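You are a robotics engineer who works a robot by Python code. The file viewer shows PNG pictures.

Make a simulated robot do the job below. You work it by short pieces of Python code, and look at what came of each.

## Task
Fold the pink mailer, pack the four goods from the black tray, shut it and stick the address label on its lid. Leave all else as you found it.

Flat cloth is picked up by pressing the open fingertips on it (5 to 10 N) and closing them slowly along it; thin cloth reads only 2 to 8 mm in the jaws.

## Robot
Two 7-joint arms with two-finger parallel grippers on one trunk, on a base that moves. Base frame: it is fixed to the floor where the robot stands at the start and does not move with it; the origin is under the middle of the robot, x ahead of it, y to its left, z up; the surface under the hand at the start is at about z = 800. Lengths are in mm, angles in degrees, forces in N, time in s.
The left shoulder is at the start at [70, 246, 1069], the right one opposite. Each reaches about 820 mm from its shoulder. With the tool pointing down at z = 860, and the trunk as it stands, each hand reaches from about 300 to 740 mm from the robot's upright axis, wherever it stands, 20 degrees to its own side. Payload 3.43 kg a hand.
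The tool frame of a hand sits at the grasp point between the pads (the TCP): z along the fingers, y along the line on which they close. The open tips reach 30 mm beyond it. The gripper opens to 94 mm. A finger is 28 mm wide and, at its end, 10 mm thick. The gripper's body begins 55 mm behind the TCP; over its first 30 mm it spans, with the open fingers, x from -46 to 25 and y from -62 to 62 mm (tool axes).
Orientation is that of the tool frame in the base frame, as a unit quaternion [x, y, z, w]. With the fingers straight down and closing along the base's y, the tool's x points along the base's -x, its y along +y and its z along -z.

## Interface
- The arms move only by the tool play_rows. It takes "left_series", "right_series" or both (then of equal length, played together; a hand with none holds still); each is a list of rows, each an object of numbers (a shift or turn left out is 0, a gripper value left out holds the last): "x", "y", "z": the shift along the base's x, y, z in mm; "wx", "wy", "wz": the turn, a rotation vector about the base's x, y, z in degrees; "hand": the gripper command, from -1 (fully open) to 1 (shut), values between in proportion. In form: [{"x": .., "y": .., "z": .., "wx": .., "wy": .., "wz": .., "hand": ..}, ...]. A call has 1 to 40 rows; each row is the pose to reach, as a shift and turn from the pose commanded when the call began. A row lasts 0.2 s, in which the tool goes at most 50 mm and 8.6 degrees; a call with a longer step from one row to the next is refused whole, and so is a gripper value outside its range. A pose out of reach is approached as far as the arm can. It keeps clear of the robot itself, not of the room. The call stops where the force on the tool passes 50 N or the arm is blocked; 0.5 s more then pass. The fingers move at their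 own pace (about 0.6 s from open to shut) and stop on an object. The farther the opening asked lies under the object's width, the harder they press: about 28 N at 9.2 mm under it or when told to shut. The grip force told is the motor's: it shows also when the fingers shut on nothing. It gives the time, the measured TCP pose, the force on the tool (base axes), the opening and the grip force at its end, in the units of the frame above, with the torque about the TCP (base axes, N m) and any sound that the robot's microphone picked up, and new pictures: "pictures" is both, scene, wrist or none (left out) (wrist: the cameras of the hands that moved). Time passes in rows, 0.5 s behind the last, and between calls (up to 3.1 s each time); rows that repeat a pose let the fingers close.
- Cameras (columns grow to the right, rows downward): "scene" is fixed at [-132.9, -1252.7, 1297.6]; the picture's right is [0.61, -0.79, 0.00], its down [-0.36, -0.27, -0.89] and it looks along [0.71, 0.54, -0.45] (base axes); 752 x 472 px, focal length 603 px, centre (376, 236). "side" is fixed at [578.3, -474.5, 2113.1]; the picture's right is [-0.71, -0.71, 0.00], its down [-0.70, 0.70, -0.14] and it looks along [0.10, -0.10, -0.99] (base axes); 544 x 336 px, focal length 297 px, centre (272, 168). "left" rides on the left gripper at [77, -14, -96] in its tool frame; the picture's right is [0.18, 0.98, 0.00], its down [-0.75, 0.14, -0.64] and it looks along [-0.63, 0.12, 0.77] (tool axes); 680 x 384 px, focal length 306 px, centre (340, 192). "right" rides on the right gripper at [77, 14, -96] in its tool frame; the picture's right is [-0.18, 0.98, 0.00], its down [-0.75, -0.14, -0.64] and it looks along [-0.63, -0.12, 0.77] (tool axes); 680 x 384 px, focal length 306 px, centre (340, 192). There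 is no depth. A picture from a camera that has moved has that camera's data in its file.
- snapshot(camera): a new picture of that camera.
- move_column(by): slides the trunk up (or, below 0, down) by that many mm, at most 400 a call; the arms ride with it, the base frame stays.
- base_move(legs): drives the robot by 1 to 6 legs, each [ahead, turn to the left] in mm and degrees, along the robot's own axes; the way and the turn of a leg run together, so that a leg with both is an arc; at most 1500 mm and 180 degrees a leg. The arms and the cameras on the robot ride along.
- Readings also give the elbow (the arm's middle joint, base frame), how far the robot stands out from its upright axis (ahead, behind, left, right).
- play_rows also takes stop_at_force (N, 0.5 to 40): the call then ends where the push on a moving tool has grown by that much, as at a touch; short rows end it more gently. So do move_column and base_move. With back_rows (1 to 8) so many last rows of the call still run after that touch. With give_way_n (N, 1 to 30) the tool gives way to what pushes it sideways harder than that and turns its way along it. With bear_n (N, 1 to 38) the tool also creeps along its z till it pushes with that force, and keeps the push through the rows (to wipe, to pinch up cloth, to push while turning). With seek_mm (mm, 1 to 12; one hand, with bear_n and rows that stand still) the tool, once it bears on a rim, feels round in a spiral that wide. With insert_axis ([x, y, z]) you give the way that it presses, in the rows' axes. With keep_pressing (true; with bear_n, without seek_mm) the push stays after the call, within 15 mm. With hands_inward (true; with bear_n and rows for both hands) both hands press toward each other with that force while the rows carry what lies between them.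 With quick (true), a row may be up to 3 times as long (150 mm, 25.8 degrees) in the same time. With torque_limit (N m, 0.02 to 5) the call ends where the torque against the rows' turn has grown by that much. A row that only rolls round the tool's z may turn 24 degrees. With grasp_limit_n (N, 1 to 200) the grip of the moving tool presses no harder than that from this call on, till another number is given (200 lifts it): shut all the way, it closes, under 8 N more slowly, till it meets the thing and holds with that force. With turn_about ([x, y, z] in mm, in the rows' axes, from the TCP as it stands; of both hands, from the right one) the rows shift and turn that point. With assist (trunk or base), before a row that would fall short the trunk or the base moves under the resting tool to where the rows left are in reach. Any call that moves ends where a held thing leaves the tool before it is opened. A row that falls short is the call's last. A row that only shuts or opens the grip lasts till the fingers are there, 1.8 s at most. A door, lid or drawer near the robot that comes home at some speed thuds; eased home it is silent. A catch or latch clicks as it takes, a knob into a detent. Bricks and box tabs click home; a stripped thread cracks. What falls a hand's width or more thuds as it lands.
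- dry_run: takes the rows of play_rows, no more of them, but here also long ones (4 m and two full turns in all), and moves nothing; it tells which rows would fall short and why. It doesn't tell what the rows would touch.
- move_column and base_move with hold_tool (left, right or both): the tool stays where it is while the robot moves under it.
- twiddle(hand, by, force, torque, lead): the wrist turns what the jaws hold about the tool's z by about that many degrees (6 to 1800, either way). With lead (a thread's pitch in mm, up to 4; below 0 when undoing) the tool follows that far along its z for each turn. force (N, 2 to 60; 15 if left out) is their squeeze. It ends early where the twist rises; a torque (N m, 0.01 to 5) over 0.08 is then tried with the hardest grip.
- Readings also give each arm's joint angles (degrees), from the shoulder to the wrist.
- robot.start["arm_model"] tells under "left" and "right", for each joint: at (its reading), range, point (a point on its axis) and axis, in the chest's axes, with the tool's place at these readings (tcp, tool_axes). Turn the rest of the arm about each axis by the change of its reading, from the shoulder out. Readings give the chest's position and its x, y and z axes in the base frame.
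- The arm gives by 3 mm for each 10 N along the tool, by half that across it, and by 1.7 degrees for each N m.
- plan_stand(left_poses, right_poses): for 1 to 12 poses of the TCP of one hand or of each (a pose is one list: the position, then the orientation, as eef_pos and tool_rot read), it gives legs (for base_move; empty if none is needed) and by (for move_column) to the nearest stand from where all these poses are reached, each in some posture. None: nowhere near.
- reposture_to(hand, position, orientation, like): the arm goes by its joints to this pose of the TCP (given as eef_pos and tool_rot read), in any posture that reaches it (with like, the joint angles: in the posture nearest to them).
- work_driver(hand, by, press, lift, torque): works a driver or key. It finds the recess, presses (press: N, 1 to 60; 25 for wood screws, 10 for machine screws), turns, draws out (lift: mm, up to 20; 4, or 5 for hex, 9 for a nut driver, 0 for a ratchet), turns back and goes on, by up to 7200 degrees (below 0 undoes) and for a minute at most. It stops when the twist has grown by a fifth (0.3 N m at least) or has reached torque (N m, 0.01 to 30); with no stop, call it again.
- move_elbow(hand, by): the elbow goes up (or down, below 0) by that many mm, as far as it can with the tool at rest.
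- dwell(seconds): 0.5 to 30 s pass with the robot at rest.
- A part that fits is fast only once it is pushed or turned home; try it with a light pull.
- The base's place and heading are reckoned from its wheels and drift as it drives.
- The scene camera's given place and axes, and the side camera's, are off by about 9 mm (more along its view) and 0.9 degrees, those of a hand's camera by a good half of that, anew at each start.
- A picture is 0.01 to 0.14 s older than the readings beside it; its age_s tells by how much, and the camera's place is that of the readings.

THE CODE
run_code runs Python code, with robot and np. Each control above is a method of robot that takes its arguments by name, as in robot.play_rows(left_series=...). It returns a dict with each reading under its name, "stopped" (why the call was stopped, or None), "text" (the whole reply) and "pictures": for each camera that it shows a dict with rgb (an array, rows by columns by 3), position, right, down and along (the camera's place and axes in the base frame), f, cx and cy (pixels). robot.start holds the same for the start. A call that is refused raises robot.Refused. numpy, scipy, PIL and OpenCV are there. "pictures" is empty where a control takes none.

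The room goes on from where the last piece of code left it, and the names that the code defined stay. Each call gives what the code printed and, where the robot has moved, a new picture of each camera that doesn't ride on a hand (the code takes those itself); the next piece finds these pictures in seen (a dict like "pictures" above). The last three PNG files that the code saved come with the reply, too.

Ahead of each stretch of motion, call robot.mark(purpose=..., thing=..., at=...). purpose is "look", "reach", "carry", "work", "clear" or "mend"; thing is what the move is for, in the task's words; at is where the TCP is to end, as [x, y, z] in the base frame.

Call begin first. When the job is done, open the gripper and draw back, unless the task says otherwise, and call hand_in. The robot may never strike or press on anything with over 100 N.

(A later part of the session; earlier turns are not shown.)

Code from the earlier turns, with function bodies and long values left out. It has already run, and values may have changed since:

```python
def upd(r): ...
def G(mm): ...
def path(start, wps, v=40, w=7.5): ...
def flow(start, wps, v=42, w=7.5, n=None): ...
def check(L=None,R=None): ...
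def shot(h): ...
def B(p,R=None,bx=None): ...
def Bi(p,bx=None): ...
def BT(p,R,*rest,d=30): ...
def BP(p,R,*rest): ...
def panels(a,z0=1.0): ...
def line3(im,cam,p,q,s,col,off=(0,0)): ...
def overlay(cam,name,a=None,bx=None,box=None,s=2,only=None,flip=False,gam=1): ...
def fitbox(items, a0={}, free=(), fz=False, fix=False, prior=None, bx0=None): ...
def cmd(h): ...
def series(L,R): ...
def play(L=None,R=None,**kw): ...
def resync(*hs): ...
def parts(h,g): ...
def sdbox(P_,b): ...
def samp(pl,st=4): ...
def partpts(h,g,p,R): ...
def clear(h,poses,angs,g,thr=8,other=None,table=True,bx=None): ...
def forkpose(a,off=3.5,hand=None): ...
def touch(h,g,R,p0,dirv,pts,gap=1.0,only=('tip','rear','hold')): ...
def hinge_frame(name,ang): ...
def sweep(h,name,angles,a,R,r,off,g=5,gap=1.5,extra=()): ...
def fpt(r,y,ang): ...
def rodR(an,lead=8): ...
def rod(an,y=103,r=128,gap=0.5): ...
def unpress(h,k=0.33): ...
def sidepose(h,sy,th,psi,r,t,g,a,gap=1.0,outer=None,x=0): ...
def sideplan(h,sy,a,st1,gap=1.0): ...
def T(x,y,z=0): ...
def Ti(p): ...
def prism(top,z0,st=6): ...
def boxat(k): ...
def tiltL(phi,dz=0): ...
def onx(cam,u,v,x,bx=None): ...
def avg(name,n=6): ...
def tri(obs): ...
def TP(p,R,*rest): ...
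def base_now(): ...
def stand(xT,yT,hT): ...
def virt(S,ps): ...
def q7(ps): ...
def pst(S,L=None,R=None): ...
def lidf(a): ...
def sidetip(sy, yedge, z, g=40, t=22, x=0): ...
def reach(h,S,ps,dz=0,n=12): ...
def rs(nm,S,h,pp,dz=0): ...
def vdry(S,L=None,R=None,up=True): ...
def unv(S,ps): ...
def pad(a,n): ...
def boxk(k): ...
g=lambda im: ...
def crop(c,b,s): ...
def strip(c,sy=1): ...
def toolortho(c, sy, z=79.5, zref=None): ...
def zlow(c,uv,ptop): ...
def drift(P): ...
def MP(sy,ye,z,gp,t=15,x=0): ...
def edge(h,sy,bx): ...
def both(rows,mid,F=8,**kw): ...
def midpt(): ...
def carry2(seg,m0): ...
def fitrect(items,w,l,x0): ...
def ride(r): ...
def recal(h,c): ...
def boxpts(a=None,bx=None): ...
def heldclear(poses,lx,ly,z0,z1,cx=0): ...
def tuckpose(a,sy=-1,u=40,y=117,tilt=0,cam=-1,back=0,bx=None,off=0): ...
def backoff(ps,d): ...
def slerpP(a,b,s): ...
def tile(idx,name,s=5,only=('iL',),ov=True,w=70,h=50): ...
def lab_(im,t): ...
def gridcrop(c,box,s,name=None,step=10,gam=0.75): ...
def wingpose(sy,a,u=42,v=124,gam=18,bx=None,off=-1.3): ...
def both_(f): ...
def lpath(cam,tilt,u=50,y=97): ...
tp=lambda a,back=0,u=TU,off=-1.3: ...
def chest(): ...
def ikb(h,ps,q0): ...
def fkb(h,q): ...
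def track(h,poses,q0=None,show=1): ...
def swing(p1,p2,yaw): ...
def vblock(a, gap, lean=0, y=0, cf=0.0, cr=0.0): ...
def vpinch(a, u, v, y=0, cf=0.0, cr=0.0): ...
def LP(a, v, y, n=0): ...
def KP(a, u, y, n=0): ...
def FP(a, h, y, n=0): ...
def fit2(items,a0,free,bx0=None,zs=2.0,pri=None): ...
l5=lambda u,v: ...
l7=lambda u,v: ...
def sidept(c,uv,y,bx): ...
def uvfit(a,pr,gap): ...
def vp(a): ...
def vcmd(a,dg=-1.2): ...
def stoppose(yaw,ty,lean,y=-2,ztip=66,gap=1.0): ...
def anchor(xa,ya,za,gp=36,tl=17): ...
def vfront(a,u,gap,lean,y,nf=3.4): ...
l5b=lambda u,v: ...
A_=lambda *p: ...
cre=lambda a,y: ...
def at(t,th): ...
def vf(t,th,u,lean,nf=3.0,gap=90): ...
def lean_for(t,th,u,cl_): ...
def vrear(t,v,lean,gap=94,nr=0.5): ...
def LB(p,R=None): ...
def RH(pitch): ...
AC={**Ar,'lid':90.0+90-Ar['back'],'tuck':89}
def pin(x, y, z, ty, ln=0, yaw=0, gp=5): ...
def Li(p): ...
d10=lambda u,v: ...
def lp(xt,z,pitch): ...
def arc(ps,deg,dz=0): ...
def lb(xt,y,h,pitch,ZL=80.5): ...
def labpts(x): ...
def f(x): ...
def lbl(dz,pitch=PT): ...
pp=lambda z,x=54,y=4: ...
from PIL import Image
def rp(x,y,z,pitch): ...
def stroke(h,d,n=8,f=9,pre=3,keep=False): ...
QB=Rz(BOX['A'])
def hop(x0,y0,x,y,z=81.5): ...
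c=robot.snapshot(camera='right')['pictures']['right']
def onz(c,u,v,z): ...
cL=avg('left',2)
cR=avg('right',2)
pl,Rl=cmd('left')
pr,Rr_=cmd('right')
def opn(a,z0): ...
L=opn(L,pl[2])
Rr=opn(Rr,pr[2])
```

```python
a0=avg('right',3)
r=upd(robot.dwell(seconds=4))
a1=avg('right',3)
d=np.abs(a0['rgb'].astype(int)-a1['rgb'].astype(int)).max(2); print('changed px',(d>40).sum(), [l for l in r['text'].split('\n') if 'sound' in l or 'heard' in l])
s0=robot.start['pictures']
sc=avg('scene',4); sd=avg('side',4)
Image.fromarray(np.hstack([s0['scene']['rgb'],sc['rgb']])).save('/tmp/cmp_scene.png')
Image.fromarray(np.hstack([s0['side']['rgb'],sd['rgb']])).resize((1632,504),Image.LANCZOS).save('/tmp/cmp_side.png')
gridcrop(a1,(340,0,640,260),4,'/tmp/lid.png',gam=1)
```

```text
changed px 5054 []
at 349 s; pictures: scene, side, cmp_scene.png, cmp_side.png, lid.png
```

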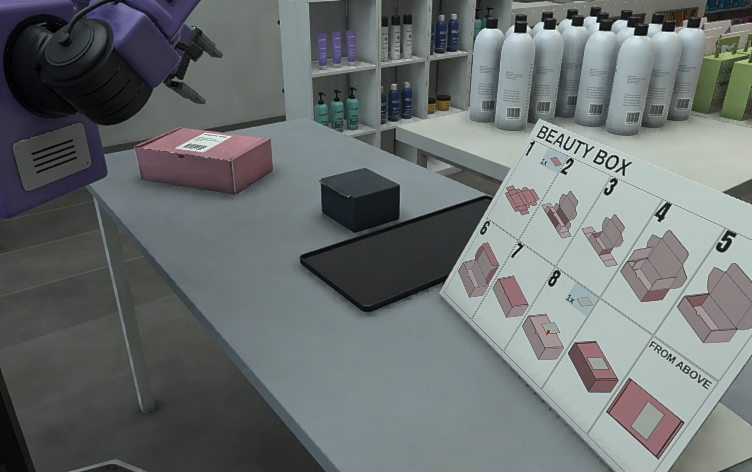

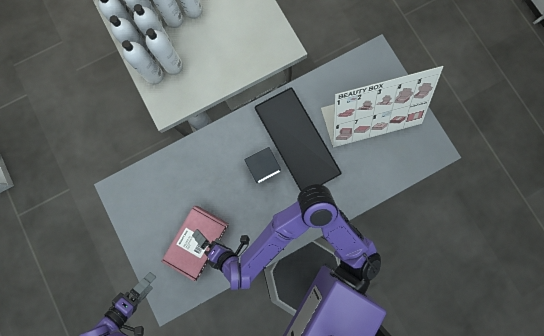

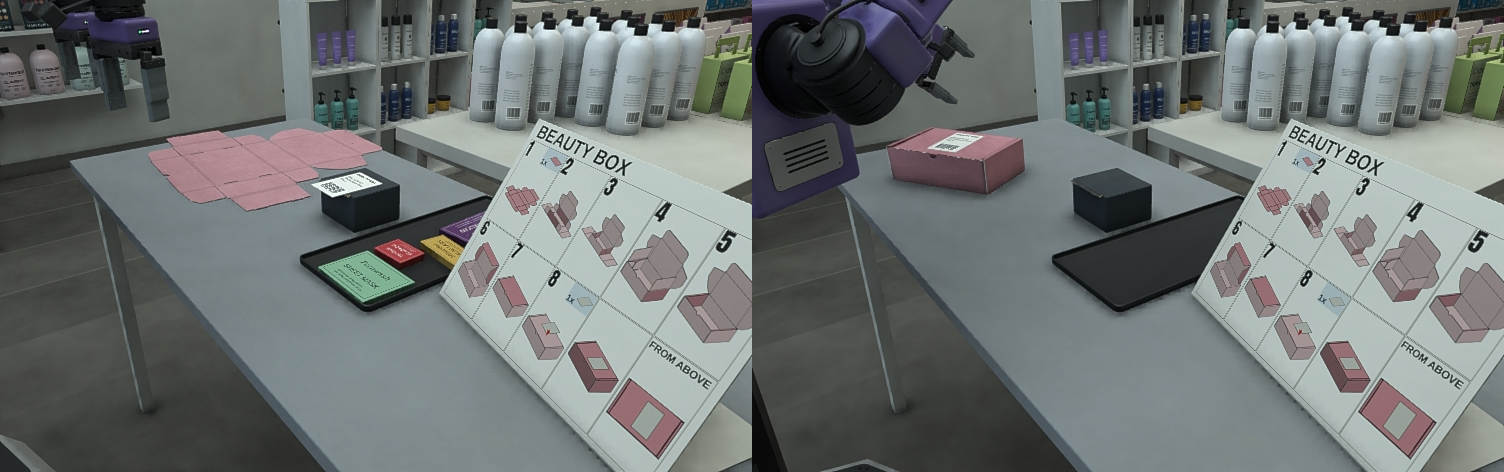

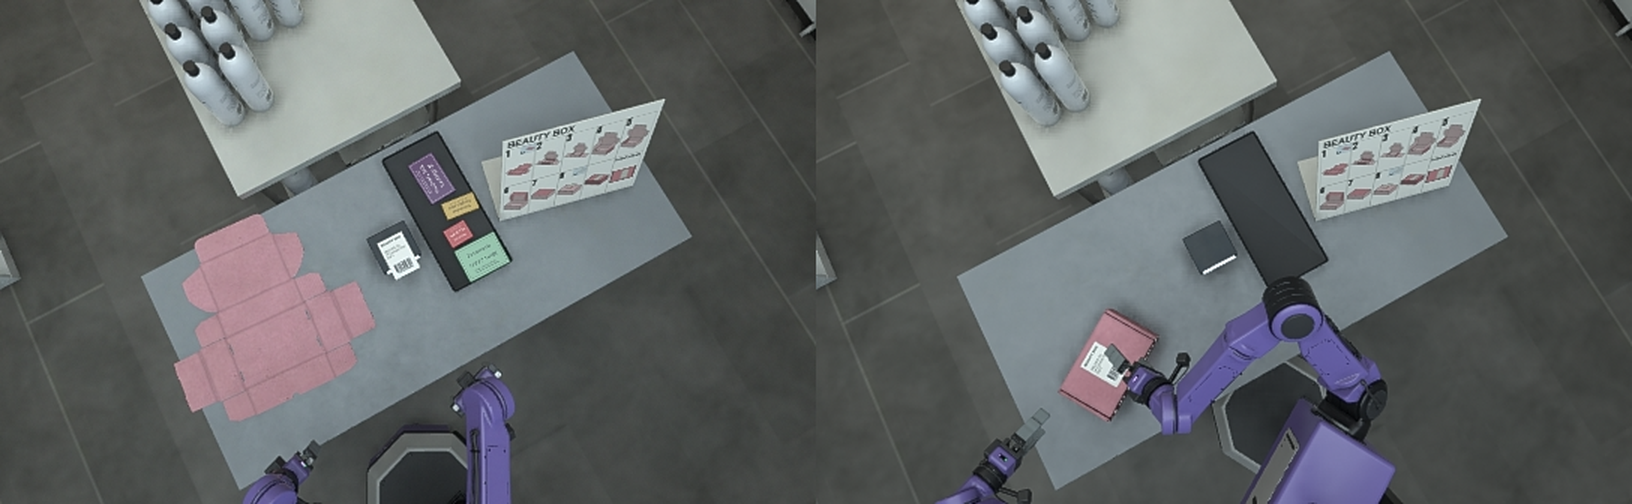

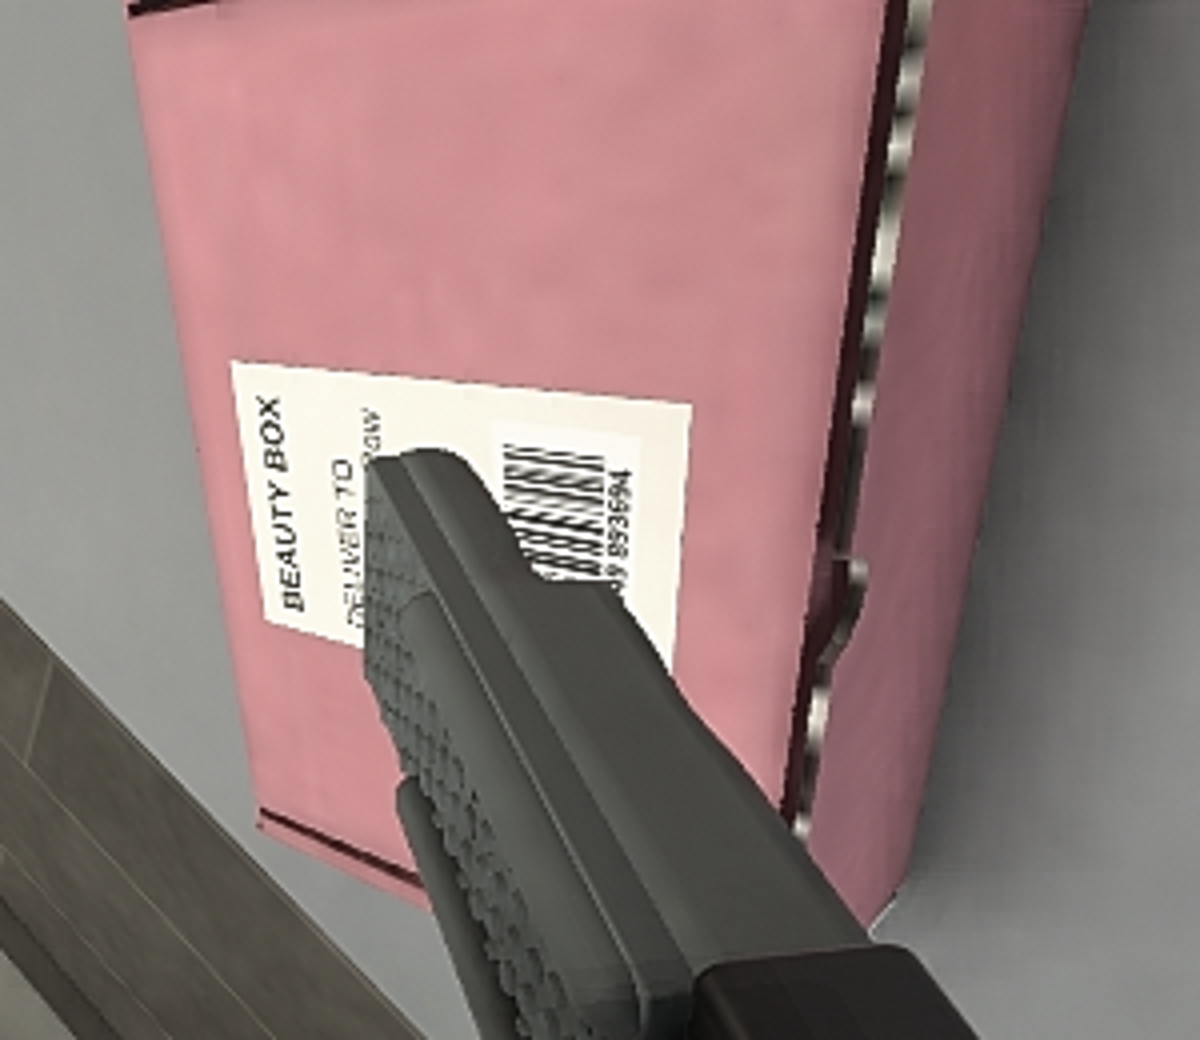

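```python
old=np.array(Image.open('/tmp/a_scene.png')); new=gridcrop(avg('scene',6),(120,100,290,205),7,None,gam=0.9)
d=np.abs(old.astype(int)-new.astype(int)).max(2)[150:700,60:1120]; print('box region max diff',d.max(),'px>30',(d>30).sum())
print('camera moved by',np.array(a1['position'])-np.array(a0['position']))
Image.fromarray(np.vstack([old[150:700],new[150:700]])).save('/tmp/creep.png')
```

```text
box region max diff 20 px>30 0
camera moved by [ 0.2 -0.2  0.1]
at 349 s; pictures: creep.png
```

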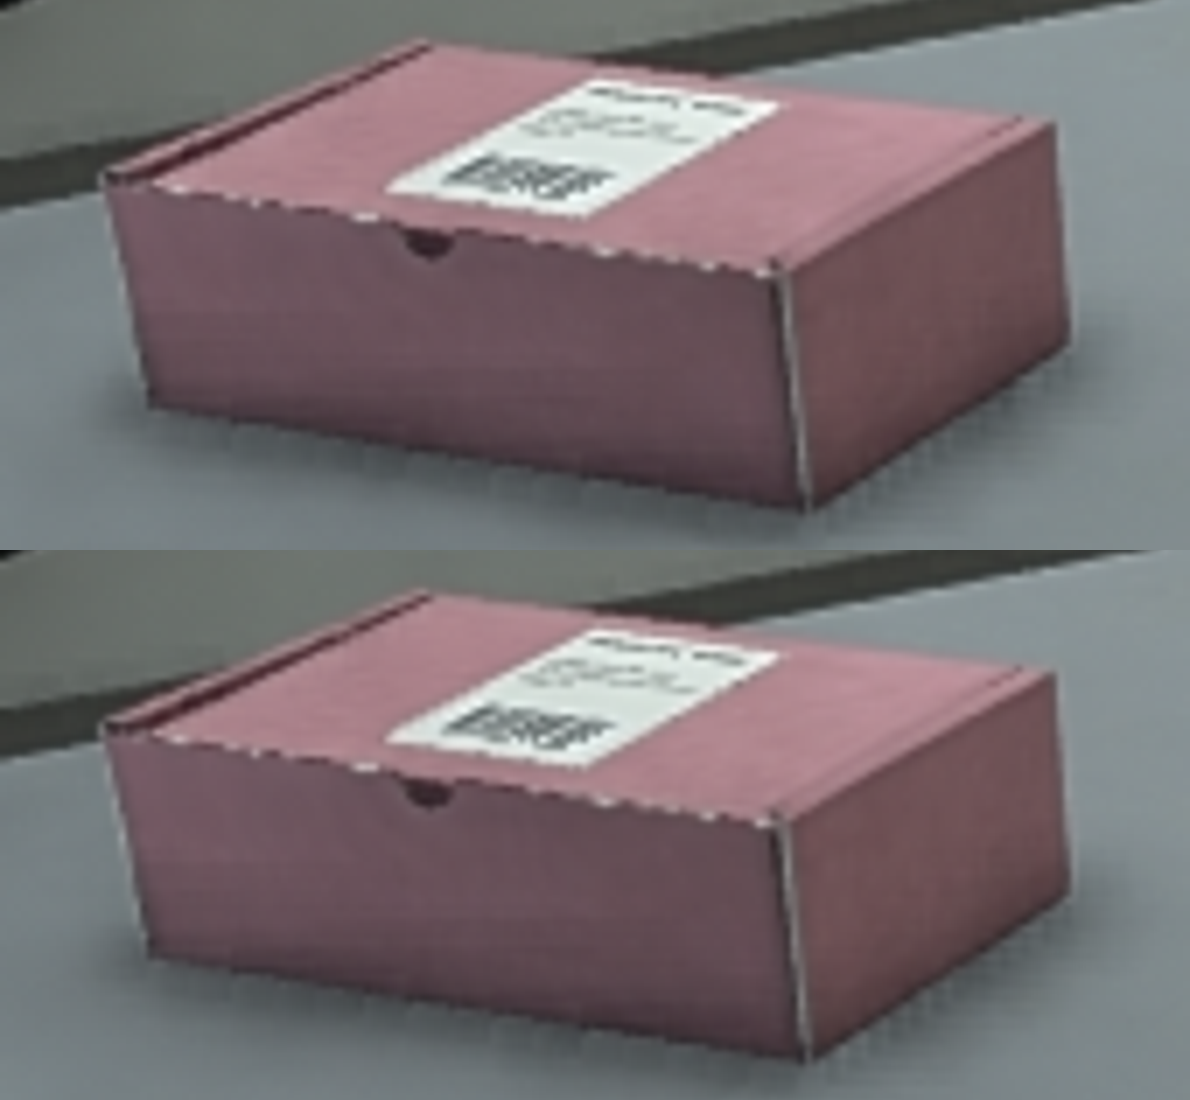

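Request:
hand_in()

```text
Handed in.
```

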